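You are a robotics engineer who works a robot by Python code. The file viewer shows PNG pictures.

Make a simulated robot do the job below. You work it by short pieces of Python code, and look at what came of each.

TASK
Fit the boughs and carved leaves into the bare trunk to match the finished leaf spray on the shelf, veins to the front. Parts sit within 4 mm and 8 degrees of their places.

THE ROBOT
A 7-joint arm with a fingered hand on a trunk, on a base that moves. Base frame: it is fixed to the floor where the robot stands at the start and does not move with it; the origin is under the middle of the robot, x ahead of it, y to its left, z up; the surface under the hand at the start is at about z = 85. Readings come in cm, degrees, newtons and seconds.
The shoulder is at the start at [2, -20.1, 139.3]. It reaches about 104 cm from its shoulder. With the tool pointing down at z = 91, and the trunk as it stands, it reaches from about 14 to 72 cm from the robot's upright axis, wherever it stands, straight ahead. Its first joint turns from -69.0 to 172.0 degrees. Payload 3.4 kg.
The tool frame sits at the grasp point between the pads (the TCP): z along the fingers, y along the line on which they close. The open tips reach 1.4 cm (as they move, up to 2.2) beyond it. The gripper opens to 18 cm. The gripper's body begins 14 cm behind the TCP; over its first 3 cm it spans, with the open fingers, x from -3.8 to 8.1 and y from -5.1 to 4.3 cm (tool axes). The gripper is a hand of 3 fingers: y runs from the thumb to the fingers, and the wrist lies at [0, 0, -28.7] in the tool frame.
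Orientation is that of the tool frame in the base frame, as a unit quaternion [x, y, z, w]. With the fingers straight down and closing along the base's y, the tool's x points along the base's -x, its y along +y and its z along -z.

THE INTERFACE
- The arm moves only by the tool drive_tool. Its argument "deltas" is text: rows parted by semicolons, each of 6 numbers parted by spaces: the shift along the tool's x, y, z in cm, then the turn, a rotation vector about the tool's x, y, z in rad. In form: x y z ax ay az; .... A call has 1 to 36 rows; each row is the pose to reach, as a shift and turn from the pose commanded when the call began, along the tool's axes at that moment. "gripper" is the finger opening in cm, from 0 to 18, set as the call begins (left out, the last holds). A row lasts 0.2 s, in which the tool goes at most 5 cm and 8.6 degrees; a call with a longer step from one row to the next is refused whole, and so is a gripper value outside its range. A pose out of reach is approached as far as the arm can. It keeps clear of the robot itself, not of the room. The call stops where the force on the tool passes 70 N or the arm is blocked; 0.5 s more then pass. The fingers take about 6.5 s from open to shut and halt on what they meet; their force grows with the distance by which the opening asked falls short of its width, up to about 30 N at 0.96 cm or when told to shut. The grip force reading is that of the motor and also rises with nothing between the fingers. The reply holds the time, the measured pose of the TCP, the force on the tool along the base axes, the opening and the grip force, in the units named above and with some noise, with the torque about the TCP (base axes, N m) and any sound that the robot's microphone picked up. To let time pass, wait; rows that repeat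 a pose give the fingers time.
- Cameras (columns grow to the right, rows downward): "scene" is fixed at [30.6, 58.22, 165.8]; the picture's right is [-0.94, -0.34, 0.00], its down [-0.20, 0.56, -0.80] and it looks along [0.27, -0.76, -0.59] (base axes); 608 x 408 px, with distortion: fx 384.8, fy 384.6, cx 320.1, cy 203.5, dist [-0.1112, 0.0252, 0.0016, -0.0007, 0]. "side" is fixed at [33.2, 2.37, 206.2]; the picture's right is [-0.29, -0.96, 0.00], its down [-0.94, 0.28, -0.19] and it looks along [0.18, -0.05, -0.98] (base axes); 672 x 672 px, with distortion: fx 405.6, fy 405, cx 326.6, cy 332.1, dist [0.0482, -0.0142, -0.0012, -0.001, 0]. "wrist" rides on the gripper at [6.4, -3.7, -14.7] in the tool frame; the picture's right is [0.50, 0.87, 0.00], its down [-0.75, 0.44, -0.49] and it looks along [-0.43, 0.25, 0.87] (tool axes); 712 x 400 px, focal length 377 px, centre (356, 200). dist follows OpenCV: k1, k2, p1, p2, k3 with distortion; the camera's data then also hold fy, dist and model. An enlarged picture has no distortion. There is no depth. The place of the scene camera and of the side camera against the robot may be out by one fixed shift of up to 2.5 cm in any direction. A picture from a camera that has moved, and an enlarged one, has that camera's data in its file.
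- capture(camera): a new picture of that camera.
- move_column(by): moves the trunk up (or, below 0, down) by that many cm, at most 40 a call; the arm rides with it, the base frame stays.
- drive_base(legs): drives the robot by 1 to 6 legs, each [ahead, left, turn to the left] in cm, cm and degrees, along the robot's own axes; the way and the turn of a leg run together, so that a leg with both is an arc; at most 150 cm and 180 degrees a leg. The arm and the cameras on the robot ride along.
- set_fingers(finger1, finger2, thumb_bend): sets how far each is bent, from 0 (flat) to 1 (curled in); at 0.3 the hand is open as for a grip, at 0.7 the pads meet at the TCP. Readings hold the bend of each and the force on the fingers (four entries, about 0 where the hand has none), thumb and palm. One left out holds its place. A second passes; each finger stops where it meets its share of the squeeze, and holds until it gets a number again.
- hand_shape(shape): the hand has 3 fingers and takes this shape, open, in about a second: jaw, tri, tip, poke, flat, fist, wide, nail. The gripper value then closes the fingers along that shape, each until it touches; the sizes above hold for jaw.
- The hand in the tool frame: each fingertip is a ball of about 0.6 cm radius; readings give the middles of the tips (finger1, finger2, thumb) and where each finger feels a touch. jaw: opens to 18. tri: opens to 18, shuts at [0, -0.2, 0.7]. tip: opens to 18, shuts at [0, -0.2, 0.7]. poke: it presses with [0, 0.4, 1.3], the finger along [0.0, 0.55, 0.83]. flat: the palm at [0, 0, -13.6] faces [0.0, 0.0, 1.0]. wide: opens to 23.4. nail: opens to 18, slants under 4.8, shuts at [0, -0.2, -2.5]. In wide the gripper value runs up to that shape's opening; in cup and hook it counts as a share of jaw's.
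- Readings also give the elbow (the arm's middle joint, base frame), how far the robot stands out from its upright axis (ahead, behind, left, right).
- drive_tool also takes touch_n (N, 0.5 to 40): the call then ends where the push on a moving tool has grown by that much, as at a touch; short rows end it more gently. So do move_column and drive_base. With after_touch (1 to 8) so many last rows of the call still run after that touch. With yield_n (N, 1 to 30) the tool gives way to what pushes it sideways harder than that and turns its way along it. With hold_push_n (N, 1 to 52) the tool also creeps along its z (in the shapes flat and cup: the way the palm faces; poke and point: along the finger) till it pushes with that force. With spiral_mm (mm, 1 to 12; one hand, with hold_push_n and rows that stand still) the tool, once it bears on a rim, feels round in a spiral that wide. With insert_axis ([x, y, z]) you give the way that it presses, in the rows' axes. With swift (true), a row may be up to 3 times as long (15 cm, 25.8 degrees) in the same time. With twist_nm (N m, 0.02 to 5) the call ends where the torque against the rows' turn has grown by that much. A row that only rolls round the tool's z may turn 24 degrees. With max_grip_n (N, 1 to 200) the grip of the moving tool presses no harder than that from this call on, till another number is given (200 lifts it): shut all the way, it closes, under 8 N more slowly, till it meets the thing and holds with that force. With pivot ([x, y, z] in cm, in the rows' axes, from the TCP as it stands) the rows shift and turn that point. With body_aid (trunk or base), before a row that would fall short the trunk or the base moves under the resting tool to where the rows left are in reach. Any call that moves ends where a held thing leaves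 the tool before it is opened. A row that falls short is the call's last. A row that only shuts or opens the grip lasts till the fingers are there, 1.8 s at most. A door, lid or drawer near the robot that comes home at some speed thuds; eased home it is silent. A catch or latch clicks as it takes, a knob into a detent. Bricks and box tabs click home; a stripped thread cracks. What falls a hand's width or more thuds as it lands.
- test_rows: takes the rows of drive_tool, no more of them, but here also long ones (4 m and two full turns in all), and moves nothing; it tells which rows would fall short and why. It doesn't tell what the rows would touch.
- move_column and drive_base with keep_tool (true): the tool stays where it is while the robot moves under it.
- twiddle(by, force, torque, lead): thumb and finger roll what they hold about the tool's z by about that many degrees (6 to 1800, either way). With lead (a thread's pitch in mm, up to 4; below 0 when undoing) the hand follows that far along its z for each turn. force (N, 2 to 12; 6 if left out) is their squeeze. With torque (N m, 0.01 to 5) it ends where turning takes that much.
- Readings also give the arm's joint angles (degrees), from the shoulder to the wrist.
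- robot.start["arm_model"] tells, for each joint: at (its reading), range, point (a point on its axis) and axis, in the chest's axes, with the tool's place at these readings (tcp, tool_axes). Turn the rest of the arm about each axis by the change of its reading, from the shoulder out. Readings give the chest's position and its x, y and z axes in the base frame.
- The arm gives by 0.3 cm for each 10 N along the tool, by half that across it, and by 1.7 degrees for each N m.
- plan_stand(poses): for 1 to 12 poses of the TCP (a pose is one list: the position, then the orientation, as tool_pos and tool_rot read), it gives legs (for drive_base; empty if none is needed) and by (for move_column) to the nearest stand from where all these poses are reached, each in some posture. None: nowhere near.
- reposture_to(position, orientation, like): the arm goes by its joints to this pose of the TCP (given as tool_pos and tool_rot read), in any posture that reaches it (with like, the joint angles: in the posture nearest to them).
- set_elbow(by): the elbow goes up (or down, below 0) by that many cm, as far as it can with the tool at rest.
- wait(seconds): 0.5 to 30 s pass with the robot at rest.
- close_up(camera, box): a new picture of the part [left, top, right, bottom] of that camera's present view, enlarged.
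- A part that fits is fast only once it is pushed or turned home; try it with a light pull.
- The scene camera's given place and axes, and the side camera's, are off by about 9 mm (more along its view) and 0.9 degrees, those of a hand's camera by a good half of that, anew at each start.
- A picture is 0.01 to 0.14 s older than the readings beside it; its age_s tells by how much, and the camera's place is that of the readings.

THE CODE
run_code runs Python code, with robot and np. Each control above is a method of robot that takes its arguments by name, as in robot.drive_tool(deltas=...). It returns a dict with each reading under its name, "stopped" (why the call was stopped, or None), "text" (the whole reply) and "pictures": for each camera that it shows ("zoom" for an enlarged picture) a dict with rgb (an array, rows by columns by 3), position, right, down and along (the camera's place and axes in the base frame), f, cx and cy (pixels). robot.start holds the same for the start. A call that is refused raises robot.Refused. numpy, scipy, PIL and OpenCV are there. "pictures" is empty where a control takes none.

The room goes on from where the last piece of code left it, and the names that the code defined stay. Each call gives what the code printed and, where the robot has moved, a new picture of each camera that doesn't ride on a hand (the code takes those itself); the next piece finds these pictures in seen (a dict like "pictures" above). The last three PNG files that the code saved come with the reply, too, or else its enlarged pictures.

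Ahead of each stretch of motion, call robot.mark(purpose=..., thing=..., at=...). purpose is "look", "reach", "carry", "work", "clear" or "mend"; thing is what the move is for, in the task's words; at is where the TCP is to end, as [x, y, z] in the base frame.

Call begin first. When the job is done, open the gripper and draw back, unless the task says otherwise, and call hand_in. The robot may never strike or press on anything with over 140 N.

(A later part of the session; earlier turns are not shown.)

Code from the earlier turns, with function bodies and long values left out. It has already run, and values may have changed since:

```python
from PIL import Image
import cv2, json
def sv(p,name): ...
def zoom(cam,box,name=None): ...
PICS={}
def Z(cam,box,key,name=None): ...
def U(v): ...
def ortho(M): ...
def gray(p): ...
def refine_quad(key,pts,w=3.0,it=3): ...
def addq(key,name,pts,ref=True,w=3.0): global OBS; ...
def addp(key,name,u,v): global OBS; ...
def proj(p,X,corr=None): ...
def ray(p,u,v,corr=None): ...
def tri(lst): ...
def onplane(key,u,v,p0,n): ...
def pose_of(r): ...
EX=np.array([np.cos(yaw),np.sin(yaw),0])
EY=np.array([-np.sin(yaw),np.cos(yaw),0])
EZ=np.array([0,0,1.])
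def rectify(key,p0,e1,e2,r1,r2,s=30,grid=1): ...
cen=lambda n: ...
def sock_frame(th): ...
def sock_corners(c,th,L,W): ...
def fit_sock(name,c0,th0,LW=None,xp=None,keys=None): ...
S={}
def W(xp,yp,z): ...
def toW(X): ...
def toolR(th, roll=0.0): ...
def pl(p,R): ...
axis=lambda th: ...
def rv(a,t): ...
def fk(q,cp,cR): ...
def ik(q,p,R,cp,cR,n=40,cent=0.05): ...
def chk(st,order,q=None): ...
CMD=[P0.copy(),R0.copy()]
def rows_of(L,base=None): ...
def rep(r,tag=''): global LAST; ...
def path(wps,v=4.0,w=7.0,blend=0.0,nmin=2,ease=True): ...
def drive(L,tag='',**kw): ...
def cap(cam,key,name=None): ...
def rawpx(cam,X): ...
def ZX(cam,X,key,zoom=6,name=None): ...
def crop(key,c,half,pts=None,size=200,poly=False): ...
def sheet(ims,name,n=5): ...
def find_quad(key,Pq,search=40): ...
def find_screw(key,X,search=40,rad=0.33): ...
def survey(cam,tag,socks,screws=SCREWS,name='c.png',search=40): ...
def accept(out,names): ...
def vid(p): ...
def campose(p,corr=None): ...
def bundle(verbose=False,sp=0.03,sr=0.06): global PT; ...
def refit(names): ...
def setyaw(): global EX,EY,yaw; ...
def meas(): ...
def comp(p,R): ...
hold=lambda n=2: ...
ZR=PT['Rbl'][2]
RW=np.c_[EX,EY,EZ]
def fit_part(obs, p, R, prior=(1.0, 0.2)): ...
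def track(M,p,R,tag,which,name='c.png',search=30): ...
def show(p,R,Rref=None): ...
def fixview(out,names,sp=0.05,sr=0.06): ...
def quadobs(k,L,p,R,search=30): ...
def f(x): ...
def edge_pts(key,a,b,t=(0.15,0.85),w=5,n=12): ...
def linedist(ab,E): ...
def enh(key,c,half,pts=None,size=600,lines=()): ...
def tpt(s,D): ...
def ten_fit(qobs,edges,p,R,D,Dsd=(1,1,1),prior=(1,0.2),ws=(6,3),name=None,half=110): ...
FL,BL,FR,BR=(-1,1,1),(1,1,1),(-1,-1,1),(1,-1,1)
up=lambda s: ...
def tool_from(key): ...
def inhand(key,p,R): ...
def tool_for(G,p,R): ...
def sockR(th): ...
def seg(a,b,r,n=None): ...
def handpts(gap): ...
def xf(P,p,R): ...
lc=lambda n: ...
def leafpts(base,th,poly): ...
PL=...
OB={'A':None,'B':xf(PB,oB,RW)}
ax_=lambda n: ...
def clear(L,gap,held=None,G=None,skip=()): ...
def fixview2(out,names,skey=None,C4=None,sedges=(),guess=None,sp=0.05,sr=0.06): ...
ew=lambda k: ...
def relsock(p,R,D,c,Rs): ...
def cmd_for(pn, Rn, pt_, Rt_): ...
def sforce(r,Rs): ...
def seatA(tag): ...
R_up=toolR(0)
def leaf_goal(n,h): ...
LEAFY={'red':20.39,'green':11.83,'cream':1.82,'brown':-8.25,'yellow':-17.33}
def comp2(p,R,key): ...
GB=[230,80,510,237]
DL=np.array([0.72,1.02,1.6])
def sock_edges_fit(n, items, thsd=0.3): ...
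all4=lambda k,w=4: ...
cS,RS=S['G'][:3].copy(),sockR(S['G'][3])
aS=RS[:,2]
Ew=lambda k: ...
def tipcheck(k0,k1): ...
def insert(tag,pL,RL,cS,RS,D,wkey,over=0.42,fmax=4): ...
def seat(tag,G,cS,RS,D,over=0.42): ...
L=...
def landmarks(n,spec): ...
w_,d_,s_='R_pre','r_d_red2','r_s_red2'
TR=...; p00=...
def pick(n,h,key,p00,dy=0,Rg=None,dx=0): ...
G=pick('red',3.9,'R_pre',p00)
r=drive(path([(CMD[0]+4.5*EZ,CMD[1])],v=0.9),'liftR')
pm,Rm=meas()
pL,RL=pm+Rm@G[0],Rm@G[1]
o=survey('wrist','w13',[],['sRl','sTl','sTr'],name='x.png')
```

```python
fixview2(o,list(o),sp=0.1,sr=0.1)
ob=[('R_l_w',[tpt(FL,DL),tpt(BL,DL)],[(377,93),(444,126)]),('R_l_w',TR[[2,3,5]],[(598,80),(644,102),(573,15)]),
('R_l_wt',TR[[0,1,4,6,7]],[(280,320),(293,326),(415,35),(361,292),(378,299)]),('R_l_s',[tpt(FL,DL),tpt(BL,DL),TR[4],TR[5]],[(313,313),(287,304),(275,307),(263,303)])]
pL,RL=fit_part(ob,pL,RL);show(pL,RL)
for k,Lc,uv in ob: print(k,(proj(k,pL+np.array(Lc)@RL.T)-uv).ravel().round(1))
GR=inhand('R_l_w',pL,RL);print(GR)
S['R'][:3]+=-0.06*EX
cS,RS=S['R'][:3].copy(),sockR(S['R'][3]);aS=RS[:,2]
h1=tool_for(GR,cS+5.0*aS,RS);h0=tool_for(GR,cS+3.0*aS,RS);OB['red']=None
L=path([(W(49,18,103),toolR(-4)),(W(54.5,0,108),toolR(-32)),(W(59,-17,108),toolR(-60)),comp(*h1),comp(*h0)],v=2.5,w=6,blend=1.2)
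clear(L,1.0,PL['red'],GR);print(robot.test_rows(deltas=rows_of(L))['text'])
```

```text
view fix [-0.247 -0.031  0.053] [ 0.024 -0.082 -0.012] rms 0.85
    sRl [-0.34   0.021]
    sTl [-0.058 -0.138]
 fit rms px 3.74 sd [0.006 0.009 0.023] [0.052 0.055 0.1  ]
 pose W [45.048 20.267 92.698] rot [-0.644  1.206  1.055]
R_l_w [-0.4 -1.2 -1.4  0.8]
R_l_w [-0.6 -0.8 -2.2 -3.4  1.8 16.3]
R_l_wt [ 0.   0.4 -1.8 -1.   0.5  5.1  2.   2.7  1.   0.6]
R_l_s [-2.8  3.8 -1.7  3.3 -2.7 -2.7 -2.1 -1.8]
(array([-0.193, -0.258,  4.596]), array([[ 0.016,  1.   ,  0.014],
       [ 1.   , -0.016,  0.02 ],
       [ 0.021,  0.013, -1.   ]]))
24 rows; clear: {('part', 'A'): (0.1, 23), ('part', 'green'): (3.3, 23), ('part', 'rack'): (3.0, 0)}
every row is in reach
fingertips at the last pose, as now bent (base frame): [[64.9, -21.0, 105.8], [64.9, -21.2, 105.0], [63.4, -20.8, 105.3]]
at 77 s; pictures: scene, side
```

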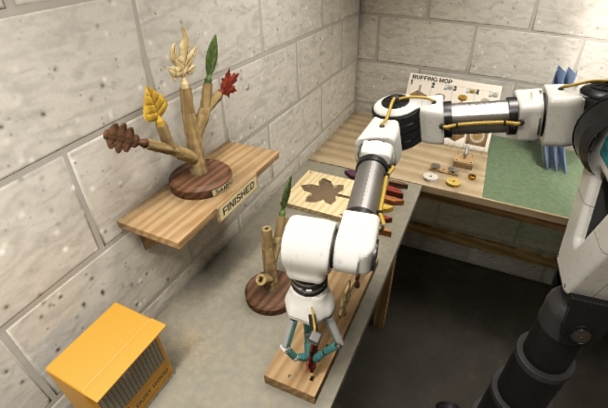

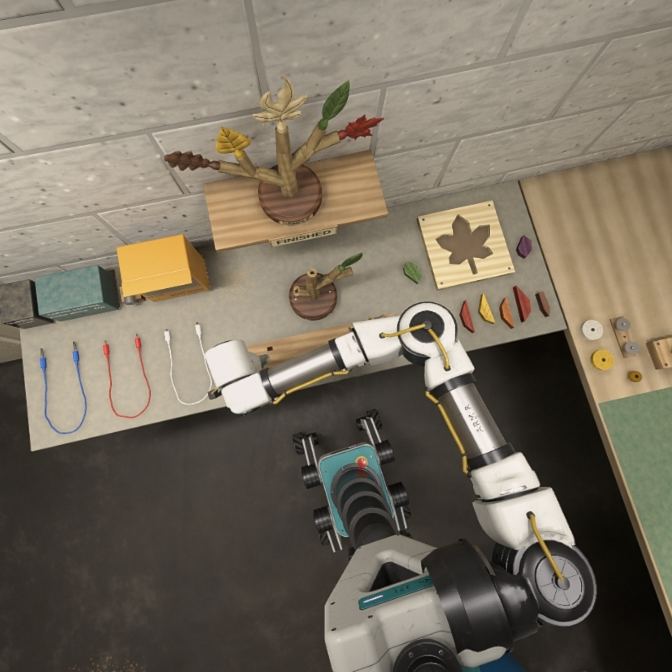

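```python
r=drive(L+[L[-1]],'carryR')
pm,Rm=meas();pL,RL=pm+Rm@GR[0],Rm@GR[1];relsock(pL,RL,DL,cS,RS)
o=survey('wrist','w14',['Bl','Br','Tt'],['sTr','sTl','sRl','sRr'],name='x.png')
ZX('wrist',pL+5.5*RL[:,2],'R_h_wt',2)
ZX('wrist',cS+1.0*aS,'R_h_w',6,'a.png');ZX('side',cS+5*aS,'R_h_d',10,'b.png');ZX('scene',cS+4*aS,'R_h_s',10,'c.png')
```

```text
carryR t 82.9 stop None | W [ 65.467 -17.199 105.48 ] err(tool) [ 0.007  0.121 -0.15 ] [-0.43  -0.326 -0.248]
   F(W) [-0.086 -0.206 -0.3  ] T [-0.03, 0.04, -0.03] gap 1.01 grip 14.6 ff [0.0, 17.4, 0.1, 0.1, 17.0, 0.0] tips [[0.39, 0.5, 0.49], [-0.45, 0.49, 0.47], [0.05, -1.08, 0.66]]
   q [57.9, 47.3, -58.9, 57.0, 142.4, -78.5, -2.8] base [-0.19, -0.58, -0.1] chest [0.4, -0.74, 139.35]
    {'touch': [None, [-0.19, 0.32, 0.57], [-0.02, -0.59, 0.58]], "joints allow a turn about the tool's z of": [180.0, -180.0]}
 tip in socket frame [-0.274  0.36   1.525] base [-0.275  0.369  3.125] rot [-0.334 -0.042  0.015]
w14_Bl score 122 shift [-7.923 17.38 ] shape 0.4
w14_Br score 122 shift [-9.578 21.079] shape 1.0
w14_Tt score 105 shift [-2.579  6.766] shape 0.5
w14_sTr score 0.04 shift [ 16.186 -36.387]
w14_sTl score 0.00 shift [15.035 32.322]
w14_sRl score 0.14 shift [ 4.835 10.007]
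at 83 s; pictures: scene, side, a.png, b.png, c.png
```

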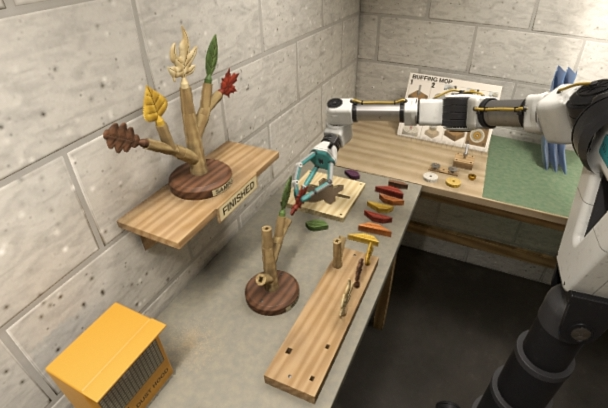

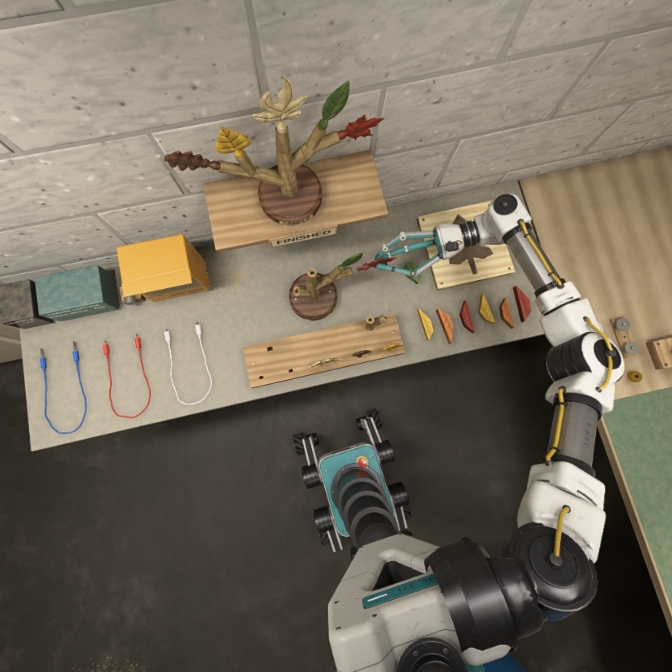

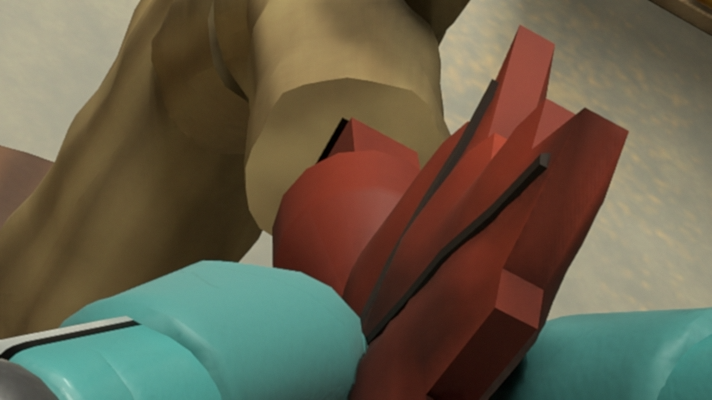

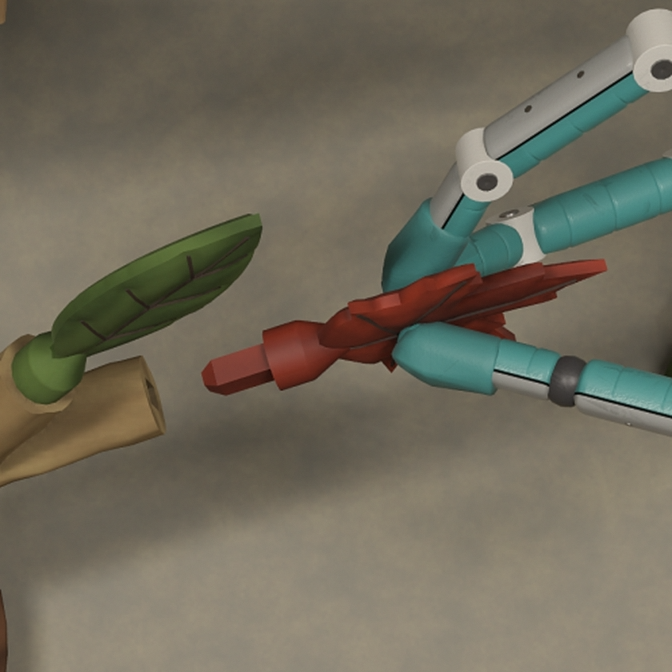

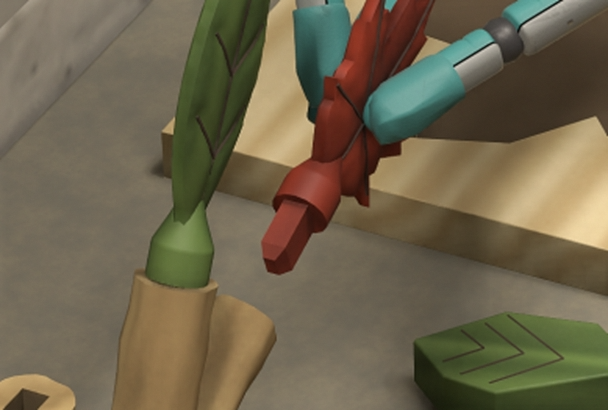

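```python
fixview2(o,['Bl','Br','Tt','sRl'],sp=0.15,sr=0.15)
C=sock_corners(S['R'][:3],*S['R'][3:6]);print(proj('R_h_w',C),proj('R_h_d',C))
ob=[('R_h_w',[tpt(FL,DL),tpt(BL,DL)],[(350,119),(418,153)]),('R_h_w',TR[[2,3]],[(586,108),(629,132)]),
('R_h_d',[TR[6],TR[7],TR[2],TR[3]],[(607,270),(604,258),(476,277),(473,264)])]
pL,RL=fit_part(ob,pL,RL)
for k,Lc,uv in ob: print(k,(proj(k,pL+np.array(Lc)@RL.T)-uv).ravel().round(1))
E=Ew('R_h_w')[:3]+[('R_h_s',c,up(c),(.1,.7)) for c in (FL,BL,FR)]+[('R_h_d',c,up(c),(.15,.8)) for c in (FL,BL,FR)]
pL,RL,D_=ten_fit([(k,np.array(a),np.array(b)) for k,a,b in ob[1:]],E,pL,RL,DL,Dsd=(.005,.005,.01),prior=(.3,.1),ws=(4,3),name='a.png',half=130);relsock(pL,RL,DL,cS,RS)
sheet([enh(k,proj(k,cS)[0],h,proj(k,C),450) for k,h in [('R_h_w',120),('R_h_d',45),('G_h_d',50)]],'b.png')
```

```text
view fix [ 0.157 -0.116  0.114] [ 0.074 -0.307  0.132] rms 0.62
    Bl [-0.312  0.449]
    Br [ 0.199 -0.556]
    Tt [0.391 0.14 ]
    sRl [-2.063 -0.05 ]
[[404.883 151.497]
 [355.606 234.773]
 [293.943 203.128]
 [342.447 118.567]] [[144.442 376.229]
 [153.539 386.238]
 [160.035 412.171]
 [150.988 402.392]]
 fit rms px 3.90 sd [0.015 0.038 0.026] [0.069 0.086 0.189]
R_h_w [ 1.1 -2.5 -0.8  1. ]
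R_h_w [-1.4  1.6  0.4 -1.3]
R_h_d [  5.2  -1.3   2.6   0.1  -9.   -1.5 -10.5  -0.2]
D [0.719 1.007 1.6  ] sd [0.006 0.019 0.015] [0.11  0.104 0.244] [0.004 0.017 0.01 ]
   R_h_w (-1, 1, 1) (1, 1, 1) -0.03 0.32
   R_h_w (-1, 1, 1) (-1, -1, 1) -0.08 0.73
   R_h_w (-1, 1, 1) (-1, 1, 0) -0.44 0.06
   R_h_s (-1, 1, 1) (-1, 1, 0) 0.25 0.04
   R_h_s (1, 1, 1) (1, 1, 0) 0.20 0.17
   R_h_s (-1, -1, 1) (-1, -1, 0) 0.99 0.08
   R_h_d (-1, 1, 1) (-1, 1, 0) -0.32 0.04
   R_h_d (1, 1, 1) (1, 1, 0) -0.44 0.04
   R_h_d (-1, -1, 1) (-1, -1, 0) 0.43 0.08
   R_h_w [-1.6  1.7  0.1 -1.5]
   R_h_d [  3.3  -1.9   0.6  -0.5 -10.5  -1.3 -12.1   0. ]
 tip in socket frame [-0.292  0.576  1.791] base [-0.281  0.578  3.391] rot [-0.054  0.389 -1.478]
at 83 s; pictures: a.png, b.png
```

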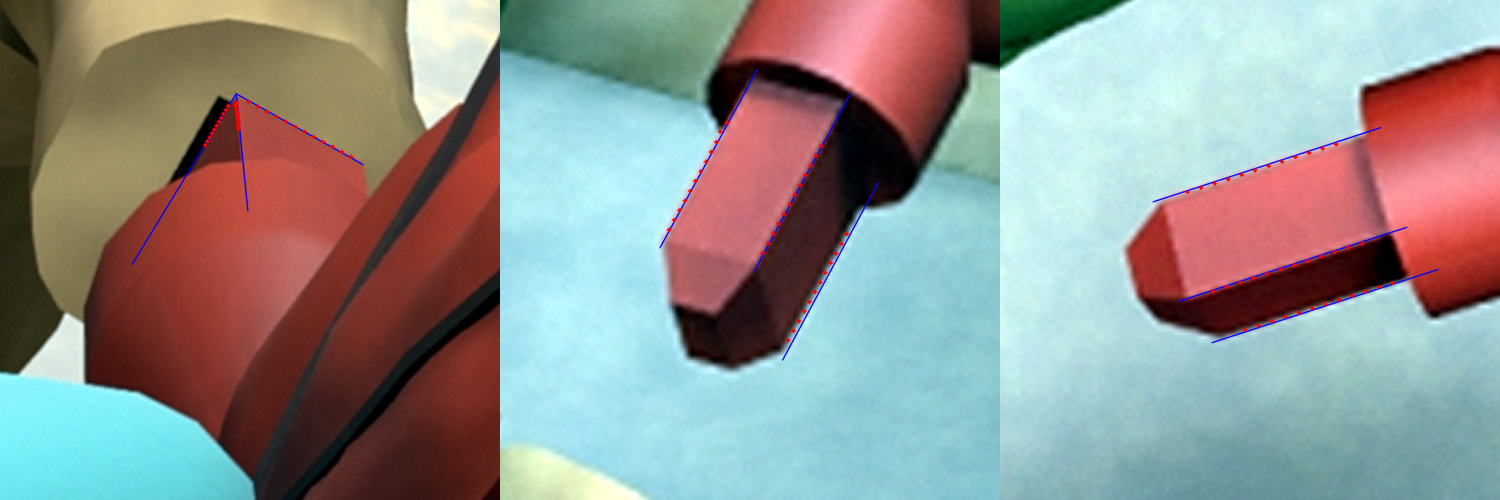

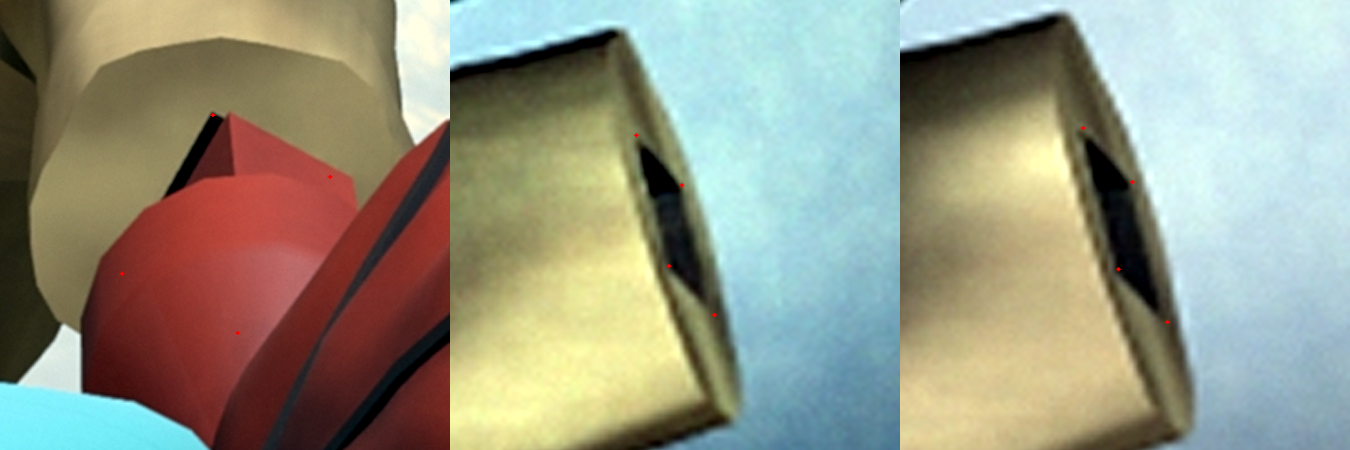

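```python
T2,_=landmarks('red',[[(w_,425,40),(d_,141,403),(s_,272,294)],[(w_,441,48),(d_,137,386),(s_,258,290)]])
TR[[2,3]]=T2
ob=[('R_h_w',TR[[2,3]],np.array([(586,108),(629,132)])),('R_h_d',TR[[6,7,2,3]],np.array([(607,270),(604,258),(476,277),(473,264)]))]
E2=E+[('R_h_d',FL,BL,(.2,.8)),('R_h_s',FL,BL,(.2,.8))]
pL,RL,D_=ten_fit(ob,E2,pL,RL,DL,Dsd=(.005,.005,.01),prior=(.3,.1),ws=(4,3),name='a.png',half=130);relsock(pL,RL,DL,cS,RS)
im=np.ascontiguousarray(PICS['R_h_wt']['rgb']).astype(np.uint8)
for q in proj('R_h_wt',pL+TR@RL.T): cv2.circle(im,tuple(np.round(q).astype(int).tolist()),2,(0,255,0),-1)
Image.fromarray(im).save('b.png')
```

```text
[-0.616  3.186  5.95 ] [0.016, 0.017, 0.025]
[-0.301  3.205  5.917] [0.01, 0.005, 0.006]
D [0.719 1.018 1.469] sd [0.004 0.016 0.007] [0.057 0.085 0.218] [0.004 0.006 0.018]
   R_h_w (-1, 1, 1) (1, 1, 1) -0.02 0.03
   R_h_w (-1, 1, 1) (-1, -1, 1) -0.38 0.72
   R_h_w (-1, 1, 1) (-1, 1, 0) -0.16 0.09
   R_h_s (-1, 1, 1) (-1, 1, 0) 0.43 0.06
   R_h_s (1, 1, 1) (1, 1, 0) 0.17 0.18
   R_h_s (-1, -1, 1) (-1, -1, 0) 0.75 0.10
   R_h_d (-1, 1, 1) (-1, 1, 0) -0.01 0.04
   R_h_d (1, 1, 1) (1, 1, 0) -0.31 0.04
   R_h_d (-1, -1, 1) (-1, -1, 0) 0.21 0.07
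   R_h_d (-1, 1, 1) (1, 1, 1) -0.42 0.05
   R_h_s (-1, 1, 1) (1, 1, 1) -0.04 0.09
   R_h_w [-2.4  0.5  0.6 -3. ]
   R_h_d [ 0.3 -0.9 -2.4  0.4  4.4 -2.6  2.8 -1.3]
 tip in socket frame [-0.294  0.584  1.722] base [-0.291  0.609  3.321] rot [-0.881  0.123 -0.468]
at 83 s; pictures: a.png, b.png
```

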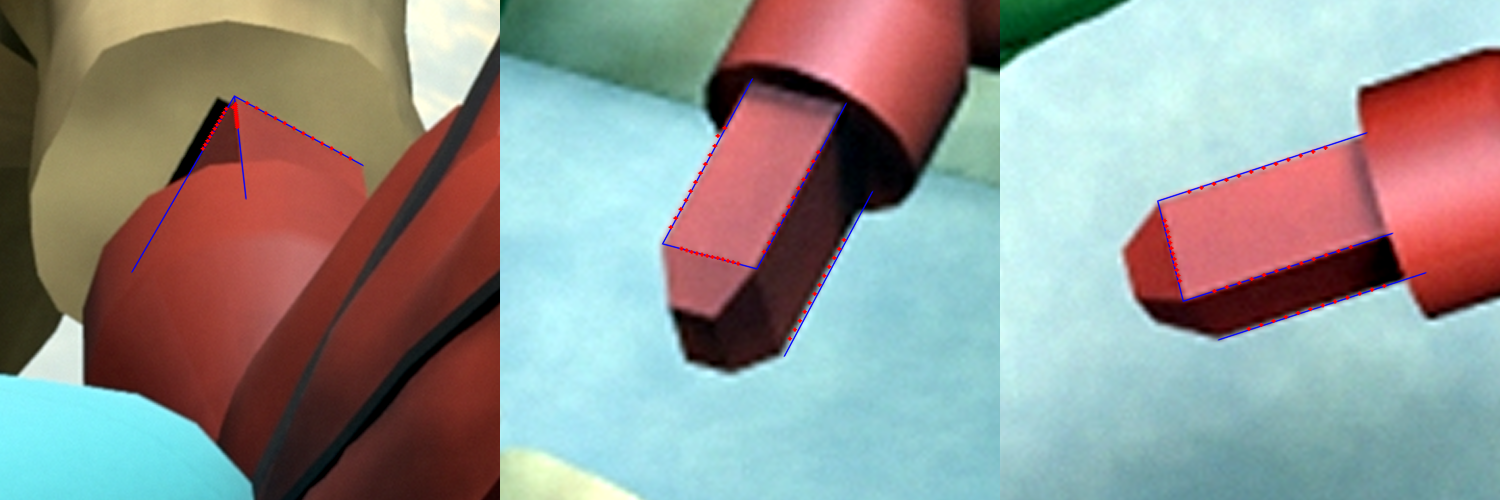

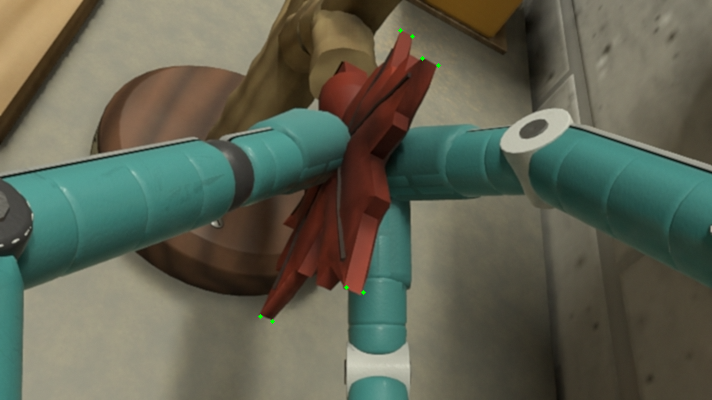

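```python
DL=np.array([0.718,1.02,1.5])
def approach(tag,pL,RL,cS,RS,wkey,dto):
    aS=RS[:,2];G=inhand(wkey,pL,RL);d0=(pL-cS)@aS;d1=(d0+dto)/2
    c1=cmd_for(pL,RL,cS+d1*aS,RS)
    L=path([c1],nmin=2,ease=False)+[(c1[0]-d*aS,c1[1]) for d in np.array([.5,1,1])*(d1-dto)]
    drive(L,'near'+tag);return G
GR2=approach('R',pL,RL,cS,RS,'R_h_w',2.3)
pL,RL=cS+2.3*aS,RS.copy()
o=survey('wrist','w15',['Bl','Br','Tt'],['sRl'],name='x.png');fixview2(o,list(o),sp=0.15,sr=0.15)
pt,Rt=tool_from('w15_Bl');pL,RL=pt+Rt@GR2[0],Rt@GR2[1];relsock(pL,RL,DL,cS,RS)
ZX('wrist',cS+1.0*aS,'R_h_w',6);ZX('side',cS+5*aS,'R_h_d',10);ZX('scene',cS+4*aS,'R_h_s',10)
pL,RL,D_=ten_fit([],E2,pL,RL,[.718,1.02,1.47],Dsd=(.003,.003,.003),prior=(.3,.005),ws=(5,3),name='a.png',half=130);relsock(pL,RL,DL,cS,RS)
sheet([enh('R_h_w',proj('R_h_w',cS)[0],120,proj('R_h_w',C),450)],'b.png')
```

```text
nearR t 84.8 stop None | W [ 65.821 -16.353 104.44 ] err(tool) [-0.056  0.192 -0.054] [-0.065  0.007 -0.068]
   F(W) [ 0.226 -0.386  0.1  ] T [0.02, 0.01, -0.01] gap 1.01 grip 14.8 ff [0.0, 17.4, 0.0, 0.0, 17.1, 0.0] tips [[0.39, 0.5, 0.49], [-0.45, 0.49, 0.47], [0.05, -1.08, 0.66]]
   q [57.2, 45.0, -57.9, 53.9, 142.3, -79.4, -4.6] base [-0.2, -0.58, -0.1] chest [0.4, -0.74, 139.35]
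    {'touch': [None, [-0.12, 0.34, 0.63], [0.0, -0.74, 0.54]], "joints allow a turn about the tool's z of": [180.0, -170.0]}
w15_Bl score 119 shift [-1.508  1.919] shape 0.7
w15_Br score 117 shift [-3.521  2.219] shape 0.9
w15_sRl score 0.14 shift [7.17  7.432]
view fix [0.064 0.039 0.093] [ 0.191 -0.207 -0.009] rms 0.52
    Bl [0.381 0.172]
    Br [-0.239 -0.091]
    sRl [-0.973 -0.692]
 tip in socket frame [0.083 0.014 0.768] base [0.085 0.004 2.267] rot [ 0.353  0.077 -0.107]
D [0.72  1.019 1.47 ] sd [0.01  0.007 0.009] [0.293 0.497 0.43 ] [0.004 0.003 0.003]
   R_h_w (-1, 1, 1) (1, 1, 1) 0.08 0.68
   R_h_w (-1, 1, 1) (-1, -1, 1) -0.47 0.15
   R_h_w (-1, 1, 1) (-1, 1, 0) -0.86 0.27
   R_h_s (-1, 1, 1) (-1, 1, 0) 1.11 0.30
   R_h_s (1, 1, 1) (1, 1, 0) 0.69 0.34
   R_h_s (-1, -1, 1) (-1, -1, 0) 0.98 0.32
   R_h_d (-1, 1, 1) (-1, 1, 0) 0.56 0.34
   R_h_d (1, 1, 1) (1, 1, 0) 0.09 0.33
   R_h_d (-1, -1, 1) (-1, -1, 0) 0.26 0.37
   R_h_d (-1, 1, 1) (1, 1, 1) -0.04 0.17
   R_h_s (-1, 1, 1) (1, 1, 1) -0.29 0.21
 tip in socket frame [0.079 0.028 0.801] base [0.122 0.021 2.3  ] rot [0.299 1.632 0.604]
at 85 s; pictures: scene, side, x.png, a.png, b.png
```

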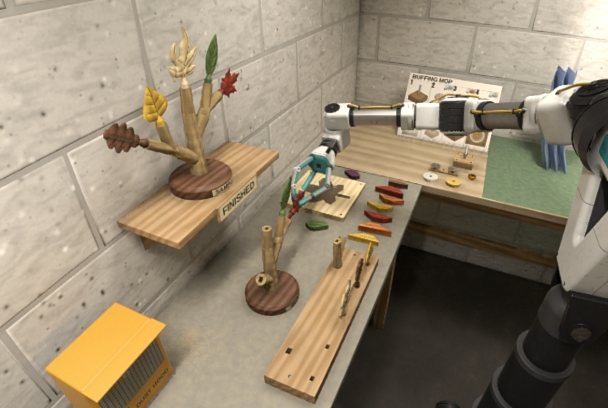

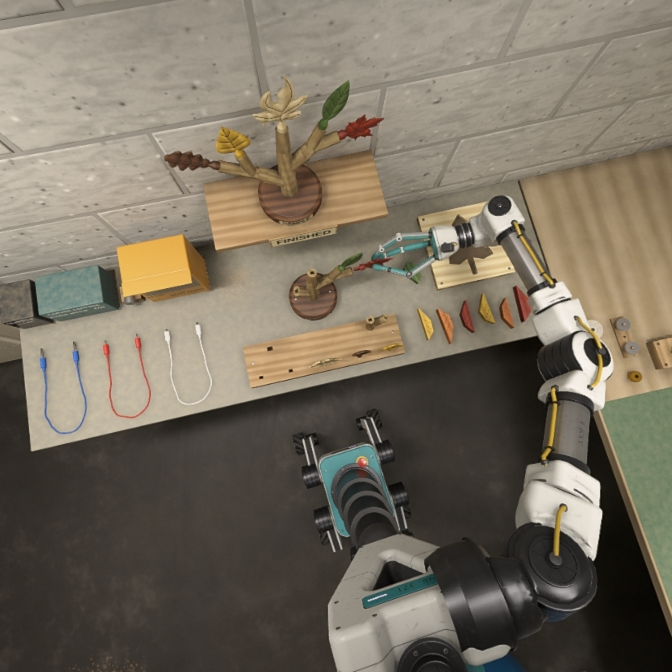

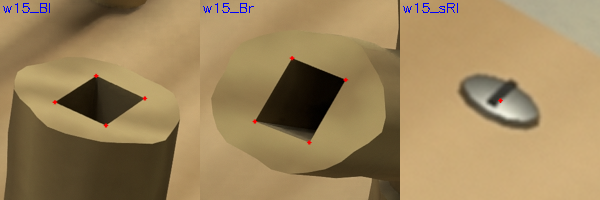

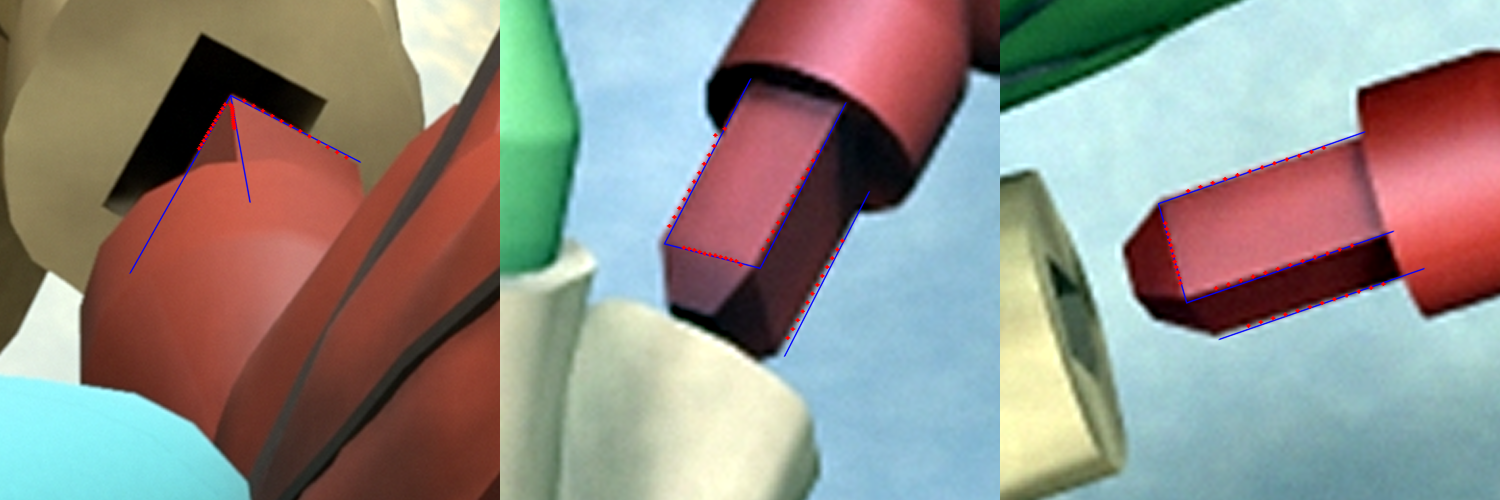

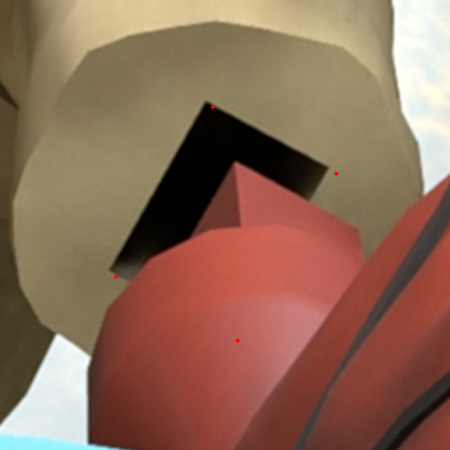

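```python
S['R'][:3]+=-0.035*EX;cS=S['R'][:3].copy()
pL,RL=cS+RS@[0.115,0.015,2.3],RS.copy()
GR3,ok=insert('R',pL,RL,cS,RS,DL,'R_h_w')
ZX('side',cS+3*aS,'t1',10,'a.png');ZX('wrist',cS+1.0*aS,'t2',6,'b.png')
```

```text
insR t 87.2 stop None | W [ 65.795 -14.922 104.09 ] err(tool) [ 0.057  0.28  -0.079] [-0.065  0.007 -0.068]
   F(W) [-0.512  0.166 -0.9  ] T [-0.03, 0.02, 0.02] gap 1.01 grip 15.2 ff [0.1, 17.7, 0.1, 0.0, 17.3, 0.1] tips [[0.39, 0.48, 0.34], [-0.45, 0.49, 0.47], [0.05, -1.08, 0.66]]
   q [56.4, 44.7, -57.9, 55.7, 142.0, -77.5, -4.2] base [-0.2, -0.58, -0.1] chest [0.4, -0.73, 139.35]
    {'touch': [None, [-0.13, 0.19, 0.71], [0.03, -0.66, 0.68]], "joints allow a turn about the tool's z of": [180.0, -180.0]}
   F(socket) [-0.512 -0.809 -0.429] T [-0.031  0.024 -0.011]
 tip in socket frame [-0.062 -0.069 -0.664] base [-0.064 -0.066  0.836] rot [-0.136 -0.067  0.112]
at 87 s; pictures: scene, side, a.png, b.png
```

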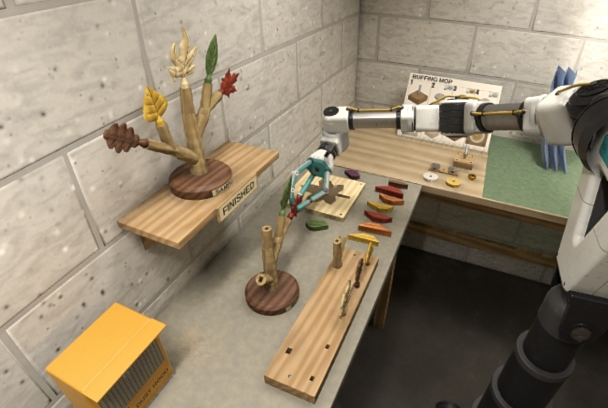

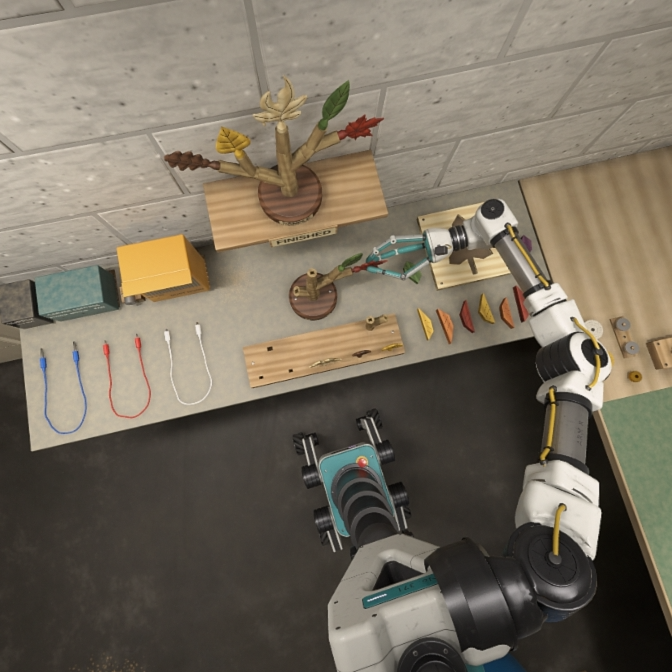

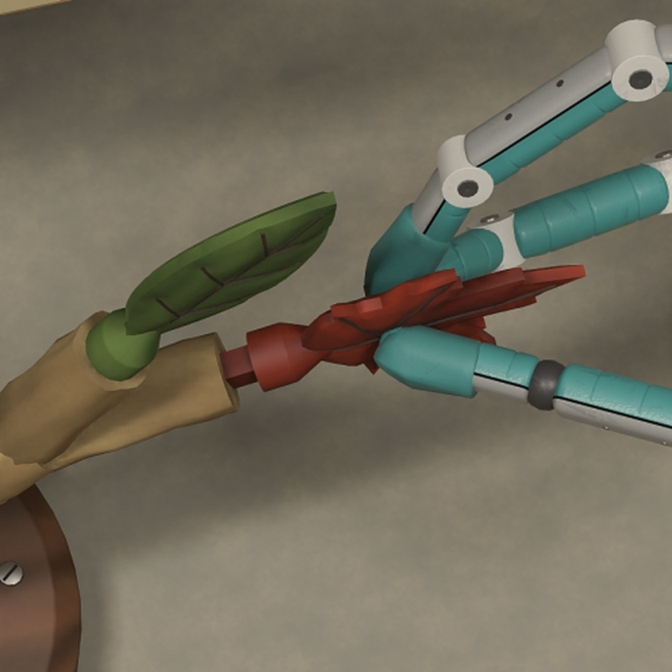

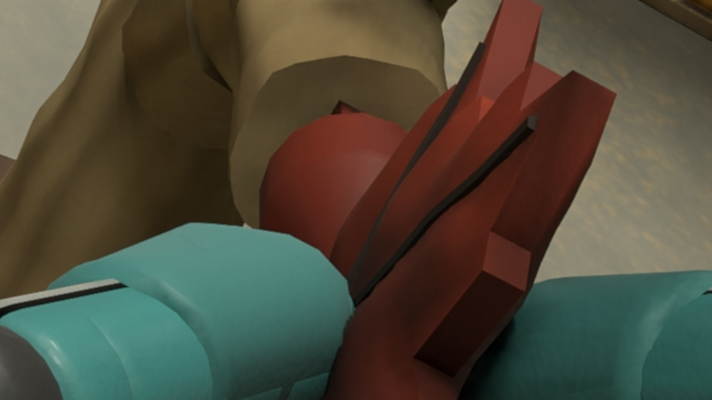

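```python
robot.mark(purpose='work',thing='press the red leaf home',at=[float(v) for v in tool_for(GR3,cS,RS)[0]])
d=1.15
r=drive([(CMD[0]-x*aS,CMD[1]) for x in list(np.linspace(0,d,7)[1:])+[d,d]],'seatR');sforce(r,RS)
pm,Rm=meas();relsock(pm+Rm@GR3[0],Rm@GR3[1],DL,cS,RS)
ZX('side',cS+3*aS,'t1',10,'a.png')
```

```text
seatR t 88.9 stop None | W [ 65.942 -14.14  103.81 ] err(tool) [ 0.036  0.433 -0.397] [-0.354  0.077 -0.083]
   F(W) [ 0.303 -4.49   2.2  ] T [-0.03, 0.0, 0.01] gap 1.02 grip 15.4 ff [0.1, 18.8, 0.0, 0.0, 18.0, 0.1] tips [[0.39, 0.48, 0.34], [-0.45, 0.49, 0.47], [0.05, -1.08, 0.66]]
   q [57.2, 44.5, -60.0, 56.3, 143.3, -76.0, -4.5] base [-0.2, -0.59, -0.1] chest [0.43, -0.88, 139.16]
    {'mean force': [-0.18, -4.76, 1.7], 'touch': [None, [-0.14, 0.14, 0.7], [0.0, -0.84, 0.65]], "joints allow a turn about the tool's z of": [180.0, -180.0]}
   F(socket) [0.141 0.19  5.052] T [-0.03   0.009  0.005]
 tip in socket frame [ 0.115 -0.095 -1.495] base [ 0.105 -0.093  0.004] rot [-0.07  -0.356  0.119]
at 89 s; pictures: scene, side, a.png
```

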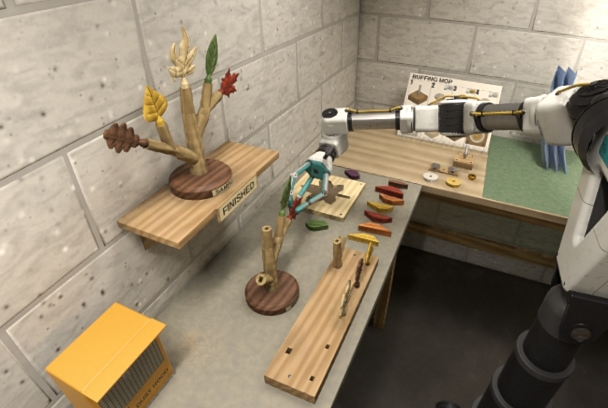

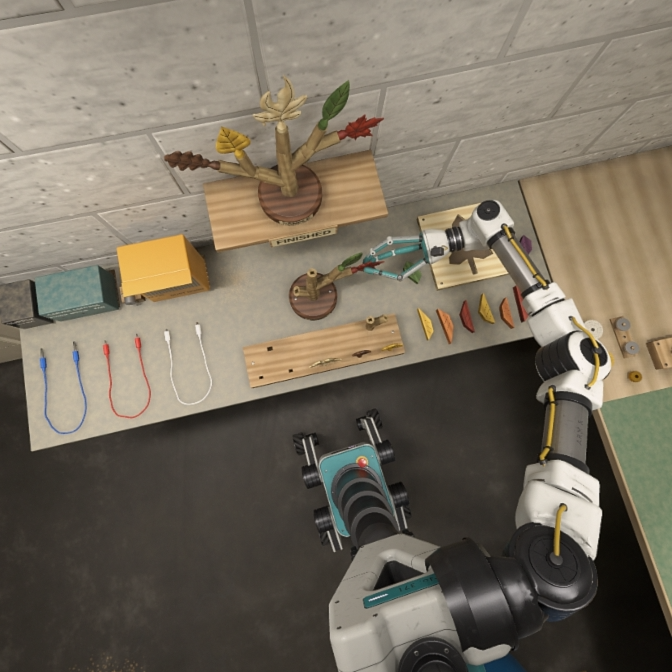

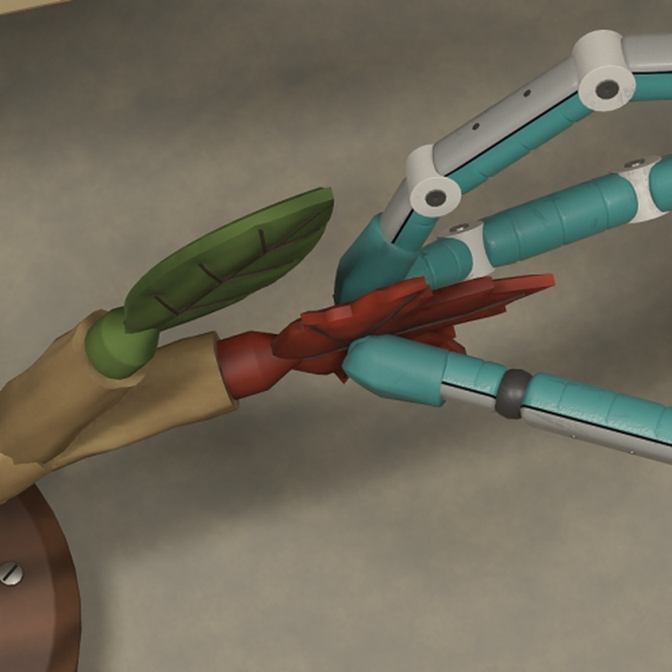

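```python
robot.mark(purpose='clear',thing='red leaf',at=[float(v) for v in meas()[0]+7.5*aS])
OB['red']=xf(PL['red'],cS,RS);clear([meas()],4.2)
r=drive([(CMD[0]+0.15*aS,CMD[1])]*3,'relR',gripper=4.2)
ZX('side',W(45.1,LEAFY['cream'],ZR+5),'r_d_cream2',14);ZX('scene',W(45.1,LEAFY['cream'],ZR+5.5),'r_s_cream2',8)
L=path([(CMD[0]+8*aS+0.15*EX,CMD[1]),(W(57,-17,109),toolR(-52)),comp(leaf_goal('cream',18),toolR(-6)),comp(leaf_goal('cream',13),R_up)],v=2.6,blend=0.9)
clear(L,4.2);clear(L[5:-1],4.2);t=robot.test_rows(deltas=rows_of(L))['text'];print(t)
assert t.startswith('every') and r['finger_gap']>3.8
robot.mark(purpose='reach',thing='pale leaf in the rack',at=[float(v) for v in leaf_goal('cream',4.1)])
ZX('side',cS+3*aS,'t1',8,'a.png')
```

```text
1 rows; clear: {('hand', 'A'): (2.8, 0), ('hand', 'green'): (3.3, 0), ('hand', 'red'): (0.6, 0), ('hand', 'shelf'): (3.8, 0)}
relR t 90.1 stop None | W [ 65.859 -14.095 103.78 ] err(tool) [ 0.014  0.347 -0.198] [-0.292  0.009 -0.036]
   F(W) [-0.093 -0.107  0.9  ] T [-0.03, 0.0, 0.0] gap 4.17 grip 0.0 ff [0.1, 0.0, 0.0, 0.0, 0.0, 0.0] tips [[2.2, 1.32, 0.68], [-2.27, 1.31, 0.67], [-0.01, -2.72, 0.83]]
   q [57.0, 44.6, -60.0, 56.4, 143.3, -76.0, -4.5] base [-0.2, -0.57, -0.1] chest [0.53, -0.85, 139.19]
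    {'mean force': [0.11, -0.63, -0.18], "joints allow a turn about the tool's z of": [180.0, -180.0]}
20 rows; clear: {('hand', 'A'): (3.5, 0), ('hand', 'cream'): (1.1, 19), ('hand', 'green'): (3.4, 0), ('hand', 'red'): (0.2, 0)}
14 rows; clear: {('hand', 'cream'): (1.7, 13), ('hand', 'red'): (1.8, 0)}
every row is in reach
fingertips at the last pose, as now bent (base frame): [[46.9, 1.0, 101.1], [46.6, -3.5, 101.1], [42.7, -0.9, 101.1]]
at 90 s; pictures: scene, side, a.png
```

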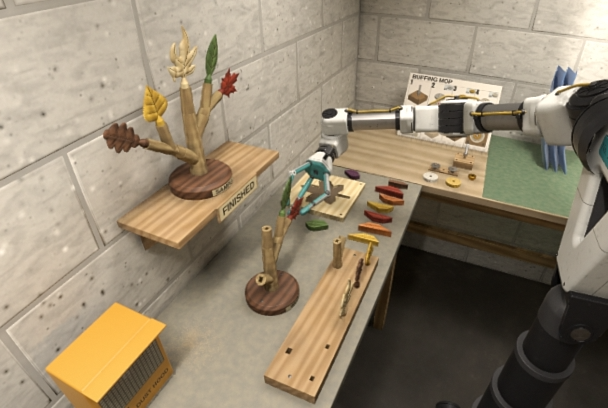

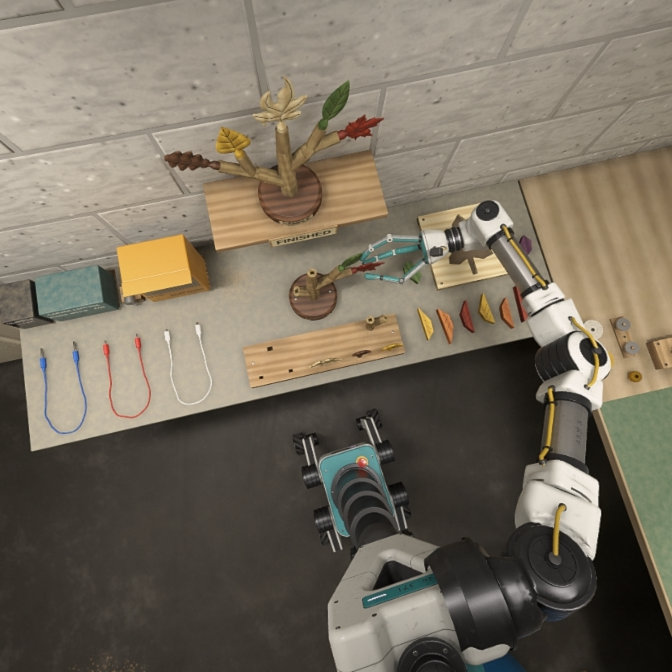

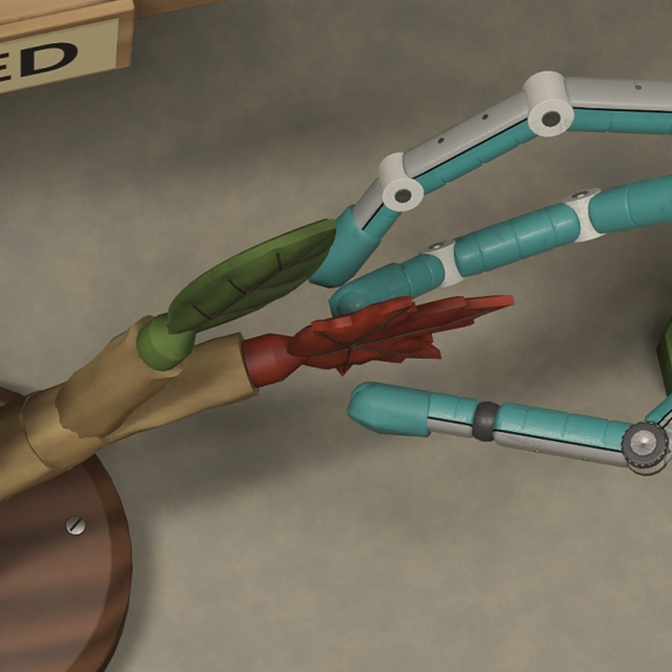

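```python
r=drive(L,'toCream')
o=survey('wrist','w16',['Tl','Bl','Br'],['sRr','sTl','sTr','pfl'],name='x.png')
ZX('wrist',W(45.1,LEAFY['cream'],ZR+6.5),'C_pre',2.4,'a.png');sv(PICS['r_d_cream2'],'b.png');sv(PICS['r_s_cream2'],'c.png')
```

```text
toCream t 95.4 stop None | W [ 45.545   1.912 101.73 ] err(tool) [-0.102  0.488  0.169] [-0.115  0.005  0.381]
   F(W) [ 0.08   0.306 -0.6  ] T [0.01, 0.05, -0.01] gap 4.29 grip 0.0 ff [0.0, 0.0, 0.0, 0.0, 0.1, 0.0] tips [[2.37, 1.22, 0.75], [-2.38, 1.36, 0.69], [-0.01, -2.72, 0.83]]
   q [80.8, 29.7, -94.2, 121.0, 78.4, -86.9, 95.9] base [-0.2, -0.58, -0.1] chest [0.46, -0.43, 139.15]
    {"joints allow a turn about the tool's z of": [80.0, -270.0]}
w16_Tl score 2 shift [-25.223  32.222] shape 8.1
w16_Bl score 48 shift [7.907 3.175] shape 4.3
w16_Br score 15 shift [5.011 1.717] shape 117.3
w16_sRr score 0.12 shift [5.862 2.648]
w16_sTl score 0.01 shift [-11.588  26.995]
w16_sTr score 0.09 shift [9.607 3.631]
at 95 s; pictures: scene, side, a.png, b.png, c.png
```

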